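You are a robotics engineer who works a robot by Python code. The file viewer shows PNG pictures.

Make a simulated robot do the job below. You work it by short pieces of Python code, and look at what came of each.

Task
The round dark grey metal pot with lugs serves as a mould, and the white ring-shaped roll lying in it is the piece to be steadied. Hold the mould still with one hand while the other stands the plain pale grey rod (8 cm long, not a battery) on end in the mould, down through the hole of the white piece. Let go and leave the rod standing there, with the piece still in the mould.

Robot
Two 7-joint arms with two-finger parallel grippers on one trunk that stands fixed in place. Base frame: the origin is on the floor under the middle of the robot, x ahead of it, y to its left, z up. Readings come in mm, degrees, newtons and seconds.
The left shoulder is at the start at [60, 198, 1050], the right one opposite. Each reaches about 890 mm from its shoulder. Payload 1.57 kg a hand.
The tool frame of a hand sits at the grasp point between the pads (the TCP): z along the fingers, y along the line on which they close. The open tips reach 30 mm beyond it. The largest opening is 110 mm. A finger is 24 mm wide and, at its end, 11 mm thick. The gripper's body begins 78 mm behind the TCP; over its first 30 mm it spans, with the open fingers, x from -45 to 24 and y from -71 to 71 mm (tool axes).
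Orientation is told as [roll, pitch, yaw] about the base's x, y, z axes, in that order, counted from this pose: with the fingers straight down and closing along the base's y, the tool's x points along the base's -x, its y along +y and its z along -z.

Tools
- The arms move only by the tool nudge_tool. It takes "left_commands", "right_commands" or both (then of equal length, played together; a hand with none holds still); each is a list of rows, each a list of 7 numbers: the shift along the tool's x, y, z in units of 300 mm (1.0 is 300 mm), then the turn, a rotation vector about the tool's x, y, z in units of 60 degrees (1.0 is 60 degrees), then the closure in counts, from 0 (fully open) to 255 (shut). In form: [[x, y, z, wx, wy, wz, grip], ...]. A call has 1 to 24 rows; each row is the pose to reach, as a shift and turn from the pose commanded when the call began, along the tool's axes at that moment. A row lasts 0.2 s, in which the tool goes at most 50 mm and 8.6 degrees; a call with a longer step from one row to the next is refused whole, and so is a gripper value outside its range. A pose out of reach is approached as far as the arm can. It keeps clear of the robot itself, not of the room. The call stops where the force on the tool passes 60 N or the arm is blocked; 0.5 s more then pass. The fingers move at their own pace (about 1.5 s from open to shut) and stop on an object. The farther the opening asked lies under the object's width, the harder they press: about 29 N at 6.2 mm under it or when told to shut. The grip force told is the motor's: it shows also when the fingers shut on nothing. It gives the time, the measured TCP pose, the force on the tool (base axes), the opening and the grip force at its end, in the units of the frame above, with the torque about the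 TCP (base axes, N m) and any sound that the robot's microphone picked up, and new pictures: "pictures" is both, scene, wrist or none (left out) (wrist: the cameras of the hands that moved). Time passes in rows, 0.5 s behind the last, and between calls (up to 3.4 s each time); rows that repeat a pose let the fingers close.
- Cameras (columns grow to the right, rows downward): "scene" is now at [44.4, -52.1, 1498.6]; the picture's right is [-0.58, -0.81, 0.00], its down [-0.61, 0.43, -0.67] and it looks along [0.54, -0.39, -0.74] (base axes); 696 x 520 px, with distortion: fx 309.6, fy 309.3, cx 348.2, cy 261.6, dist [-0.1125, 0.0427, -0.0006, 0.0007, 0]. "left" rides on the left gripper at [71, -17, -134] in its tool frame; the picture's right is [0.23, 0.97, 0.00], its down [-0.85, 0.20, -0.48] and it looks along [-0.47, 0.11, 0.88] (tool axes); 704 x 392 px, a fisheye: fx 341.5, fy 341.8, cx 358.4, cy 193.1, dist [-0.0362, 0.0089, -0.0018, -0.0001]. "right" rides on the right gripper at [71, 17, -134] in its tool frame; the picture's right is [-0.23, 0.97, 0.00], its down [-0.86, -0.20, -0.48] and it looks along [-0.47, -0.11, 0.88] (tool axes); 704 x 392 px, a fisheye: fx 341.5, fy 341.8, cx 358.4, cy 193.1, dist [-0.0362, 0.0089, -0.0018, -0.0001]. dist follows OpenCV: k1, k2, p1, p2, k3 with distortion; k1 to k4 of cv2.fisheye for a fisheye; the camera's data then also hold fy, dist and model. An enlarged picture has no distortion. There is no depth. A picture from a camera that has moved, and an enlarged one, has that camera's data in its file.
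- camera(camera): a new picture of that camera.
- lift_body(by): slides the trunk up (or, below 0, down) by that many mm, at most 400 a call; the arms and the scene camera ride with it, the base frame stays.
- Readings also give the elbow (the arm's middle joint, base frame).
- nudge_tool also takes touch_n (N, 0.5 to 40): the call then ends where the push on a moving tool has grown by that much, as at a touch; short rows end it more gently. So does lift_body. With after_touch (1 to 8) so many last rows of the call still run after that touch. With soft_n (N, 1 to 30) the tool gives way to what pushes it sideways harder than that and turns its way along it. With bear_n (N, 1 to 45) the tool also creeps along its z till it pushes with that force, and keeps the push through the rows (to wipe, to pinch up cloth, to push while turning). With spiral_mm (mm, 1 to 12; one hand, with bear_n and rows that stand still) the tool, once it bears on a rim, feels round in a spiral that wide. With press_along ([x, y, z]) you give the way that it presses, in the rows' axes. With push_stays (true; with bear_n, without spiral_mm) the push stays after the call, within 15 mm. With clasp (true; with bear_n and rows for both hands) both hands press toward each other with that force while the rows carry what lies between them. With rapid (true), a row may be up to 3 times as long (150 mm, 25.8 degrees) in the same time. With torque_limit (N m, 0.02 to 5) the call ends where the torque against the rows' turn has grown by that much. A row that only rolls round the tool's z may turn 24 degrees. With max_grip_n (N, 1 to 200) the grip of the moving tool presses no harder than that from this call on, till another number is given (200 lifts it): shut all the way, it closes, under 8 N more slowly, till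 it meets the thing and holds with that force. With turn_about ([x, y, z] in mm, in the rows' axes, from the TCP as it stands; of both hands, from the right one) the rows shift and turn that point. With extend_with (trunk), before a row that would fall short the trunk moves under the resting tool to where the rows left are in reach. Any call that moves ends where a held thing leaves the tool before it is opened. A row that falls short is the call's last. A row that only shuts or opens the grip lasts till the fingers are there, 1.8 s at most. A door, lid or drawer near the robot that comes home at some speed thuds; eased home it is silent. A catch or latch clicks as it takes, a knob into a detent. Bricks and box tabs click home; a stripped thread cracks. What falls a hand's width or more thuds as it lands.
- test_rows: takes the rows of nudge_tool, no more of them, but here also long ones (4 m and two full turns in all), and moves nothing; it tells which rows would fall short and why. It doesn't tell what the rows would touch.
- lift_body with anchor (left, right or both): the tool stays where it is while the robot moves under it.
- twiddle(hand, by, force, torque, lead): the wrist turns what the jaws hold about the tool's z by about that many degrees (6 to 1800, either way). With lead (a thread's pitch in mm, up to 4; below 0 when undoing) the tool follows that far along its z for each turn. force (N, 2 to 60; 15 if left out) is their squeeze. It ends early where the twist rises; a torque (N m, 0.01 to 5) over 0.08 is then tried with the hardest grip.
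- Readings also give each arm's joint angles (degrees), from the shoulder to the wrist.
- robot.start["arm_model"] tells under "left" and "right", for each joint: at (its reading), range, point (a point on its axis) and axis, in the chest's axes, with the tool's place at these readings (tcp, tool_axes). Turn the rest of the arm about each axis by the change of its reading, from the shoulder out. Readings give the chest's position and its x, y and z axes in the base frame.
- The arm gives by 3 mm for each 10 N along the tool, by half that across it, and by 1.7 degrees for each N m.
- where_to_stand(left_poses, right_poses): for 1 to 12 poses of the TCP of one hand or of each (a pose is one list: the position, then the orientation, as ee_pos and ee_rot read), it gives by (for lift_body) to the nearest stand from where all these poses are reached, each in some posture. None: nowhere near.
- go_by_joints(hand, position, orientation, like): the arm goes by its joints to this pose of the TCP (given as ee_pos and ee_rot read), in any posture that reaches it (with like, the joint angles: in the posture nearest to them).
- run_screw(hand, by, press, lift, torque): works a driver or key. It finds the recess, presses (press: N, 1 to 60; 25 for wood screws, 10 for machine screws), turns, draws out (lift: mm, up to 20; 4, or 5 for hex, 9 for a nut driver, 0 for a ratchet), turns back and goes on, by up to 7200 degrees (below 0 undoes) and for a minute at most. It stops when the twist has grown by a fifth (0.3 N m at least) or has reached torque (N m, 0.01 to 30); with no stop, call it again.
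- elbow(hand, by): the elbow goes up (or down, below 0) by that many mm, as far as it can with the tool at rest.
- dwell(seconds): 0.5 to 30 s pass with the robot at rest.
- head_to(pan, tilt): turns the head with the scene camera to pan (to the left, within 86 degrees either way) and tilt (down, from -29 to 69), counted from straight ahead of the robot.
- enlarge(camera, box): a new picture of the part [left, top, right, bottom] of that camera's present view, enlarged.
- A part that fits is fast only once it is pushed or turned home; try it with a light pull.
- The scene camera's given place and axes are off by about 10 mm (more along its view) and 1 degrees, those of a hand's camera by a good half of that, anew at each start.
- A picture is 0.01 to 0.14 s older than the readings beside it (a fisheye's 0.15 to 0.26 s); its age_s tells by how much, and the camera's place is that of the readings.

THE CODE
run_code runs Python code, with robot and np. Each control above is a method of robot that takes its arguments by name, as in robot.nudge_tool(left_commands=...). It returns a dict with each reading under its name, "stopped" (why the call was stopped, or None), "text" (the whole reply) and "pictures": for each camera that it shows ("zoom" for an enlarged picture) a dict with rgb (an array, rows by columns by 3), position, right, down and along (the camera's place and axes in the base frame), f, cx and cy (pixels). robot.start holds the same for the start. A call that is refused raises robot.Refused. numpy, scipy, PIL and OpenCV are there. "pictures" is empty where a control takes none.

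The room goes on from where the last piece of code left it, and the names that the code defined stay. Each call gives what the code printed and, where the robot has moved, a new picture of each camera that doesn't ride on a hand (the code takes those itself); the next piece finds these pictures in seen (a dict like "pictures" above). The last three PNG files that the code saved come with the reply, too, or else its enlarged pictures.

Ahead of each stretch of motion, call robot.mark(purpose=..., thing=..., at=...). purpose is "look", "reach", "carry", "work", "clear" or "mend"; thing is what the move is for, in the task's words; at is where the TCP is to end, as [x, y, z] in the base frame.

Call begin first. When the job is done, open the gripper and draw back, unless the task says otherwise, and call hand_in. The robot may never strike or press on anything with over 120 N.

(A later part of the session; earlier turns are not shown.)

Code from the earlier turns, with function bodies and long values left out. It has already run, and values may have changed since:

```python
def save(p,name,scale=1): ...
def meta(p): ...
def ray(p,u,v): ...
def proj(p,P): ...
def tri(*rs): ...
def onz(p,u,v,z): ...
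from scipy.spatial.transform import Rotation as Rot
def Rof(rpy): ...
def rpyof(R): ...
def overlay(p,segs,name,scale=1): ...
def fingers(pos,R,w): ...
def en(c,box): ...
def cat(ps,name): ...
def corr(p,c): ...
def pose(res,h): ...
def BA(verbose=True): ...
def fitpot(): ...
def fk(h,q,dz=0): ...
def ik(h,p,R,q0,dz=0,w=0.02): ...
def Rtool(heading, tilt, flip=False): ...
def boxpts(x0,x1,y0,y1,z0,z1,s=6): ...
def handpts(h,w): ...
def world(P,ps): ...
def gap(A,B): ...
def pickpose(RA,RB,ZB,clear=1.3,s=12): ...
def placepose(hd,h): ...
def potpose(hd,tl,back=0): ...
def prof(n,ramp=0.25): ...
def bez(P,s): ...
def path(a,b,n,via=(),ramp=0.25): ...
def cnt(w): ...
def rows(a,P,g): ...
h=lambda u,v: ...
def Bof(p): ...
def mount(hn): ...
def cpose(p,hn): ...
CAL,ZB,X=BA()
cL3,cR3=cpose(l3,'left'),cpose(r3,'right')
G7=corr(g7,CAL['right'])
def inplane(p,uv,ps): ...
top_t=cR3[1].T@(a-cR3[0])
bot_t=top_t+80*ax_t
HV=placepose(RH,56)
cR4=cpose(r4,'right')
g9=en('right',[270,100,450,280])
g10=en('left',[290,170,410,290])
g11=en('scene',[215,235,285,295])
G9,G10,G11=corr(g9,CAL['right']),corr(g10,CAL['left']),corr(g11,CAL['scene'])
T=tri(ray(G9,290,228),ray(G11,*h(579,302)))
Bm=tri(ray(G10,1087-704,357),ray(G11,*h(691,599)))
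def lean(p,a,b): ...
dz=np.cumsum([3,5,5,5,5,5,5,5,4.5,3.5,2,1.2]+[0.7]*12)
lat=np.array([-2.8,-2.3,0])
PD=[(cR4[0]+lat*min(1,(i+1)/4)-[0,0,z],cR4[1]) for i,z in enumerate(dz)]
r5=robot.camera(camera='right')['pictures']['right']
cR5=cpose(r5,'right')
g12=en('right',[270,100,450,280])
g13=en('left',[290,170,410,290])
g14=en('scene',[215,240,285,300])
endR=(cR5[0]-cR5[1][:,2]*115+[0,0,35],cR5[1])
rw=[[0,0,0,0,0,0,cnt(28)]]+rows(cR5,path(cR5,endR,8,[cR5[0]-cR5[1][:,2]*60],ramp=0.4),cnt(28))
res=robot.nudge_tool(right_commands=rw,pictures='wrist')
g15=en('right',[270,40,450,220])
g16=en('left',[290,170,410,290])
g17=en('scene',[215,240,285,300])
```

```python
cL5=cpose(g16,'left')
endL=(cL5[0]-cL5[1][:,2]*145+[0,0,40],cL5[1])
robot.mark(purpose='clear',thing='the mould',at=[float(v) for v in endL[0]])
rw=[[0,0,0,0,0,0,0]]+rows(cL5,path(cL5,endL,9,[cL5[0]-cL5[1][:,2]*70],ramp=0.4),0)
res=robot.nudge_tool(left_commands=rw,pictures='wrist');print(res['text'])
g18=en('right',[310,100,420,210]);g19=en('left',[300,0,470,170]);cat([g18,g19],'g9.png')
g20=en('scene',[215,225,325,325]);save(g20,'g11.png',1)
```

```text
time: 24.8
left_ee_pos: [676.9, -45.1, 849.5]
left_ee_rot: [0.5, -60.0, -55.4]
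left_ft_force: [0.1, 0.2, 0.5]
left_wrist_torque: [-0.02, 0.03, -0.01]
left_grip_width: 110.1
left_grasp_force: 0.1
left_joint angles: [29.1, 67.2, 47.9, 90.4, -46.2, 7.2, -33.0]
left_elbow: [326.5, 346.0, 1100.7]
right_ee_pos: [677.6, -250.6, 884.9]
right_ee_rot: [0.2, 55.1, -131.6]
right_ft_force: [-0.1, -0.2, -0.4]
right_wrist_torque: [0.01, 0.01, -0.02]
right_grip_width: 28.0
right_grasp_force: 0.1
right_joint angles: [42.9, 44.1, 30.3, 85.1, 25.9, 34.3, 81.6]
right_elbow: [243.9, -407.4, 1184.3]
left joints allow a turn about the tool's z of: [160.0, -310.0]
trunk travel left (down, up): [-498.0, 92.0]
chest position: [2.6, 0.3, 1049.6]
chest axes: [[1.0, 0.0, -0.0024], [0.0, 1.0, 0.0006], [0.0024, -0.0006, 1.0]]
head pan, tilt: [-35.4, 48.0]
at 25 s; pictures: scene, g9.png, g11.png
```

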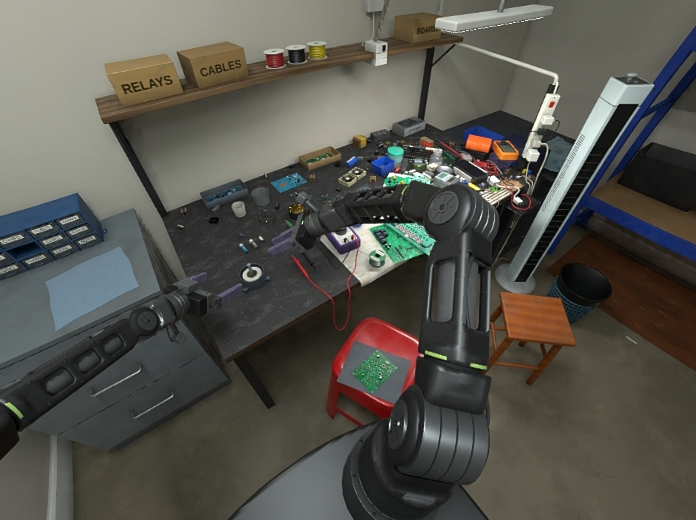

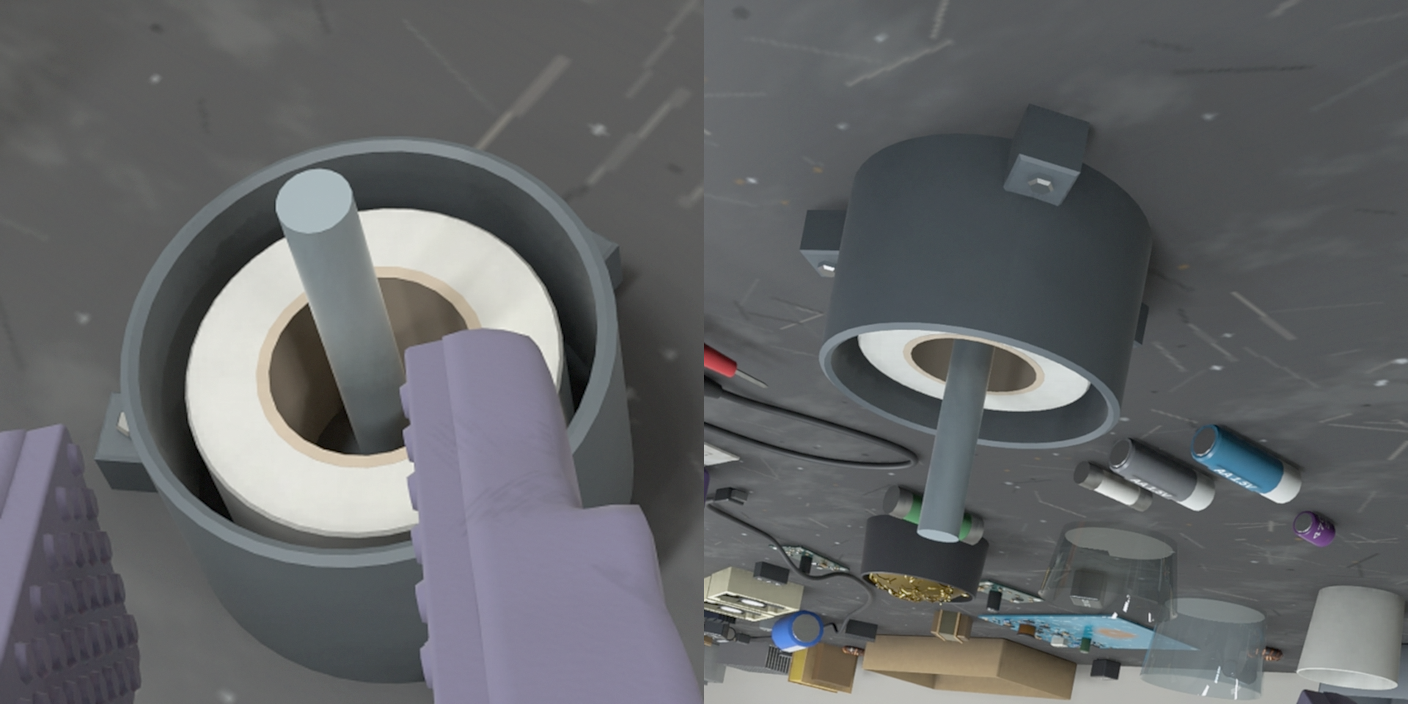

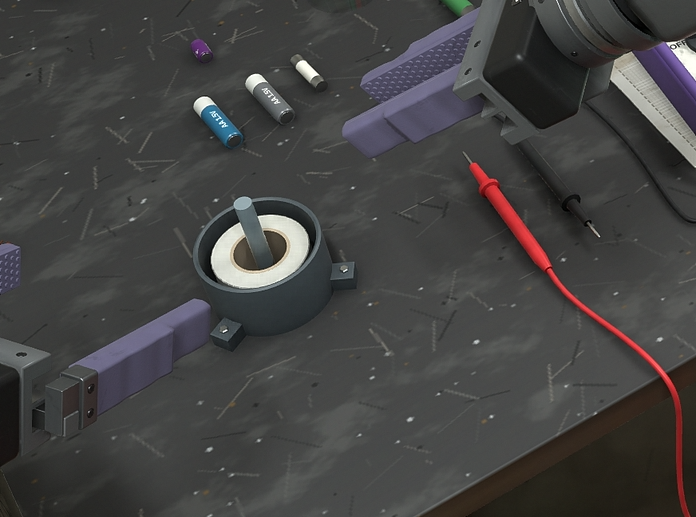

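Request:
hand_in()

```text
Handed in.
```

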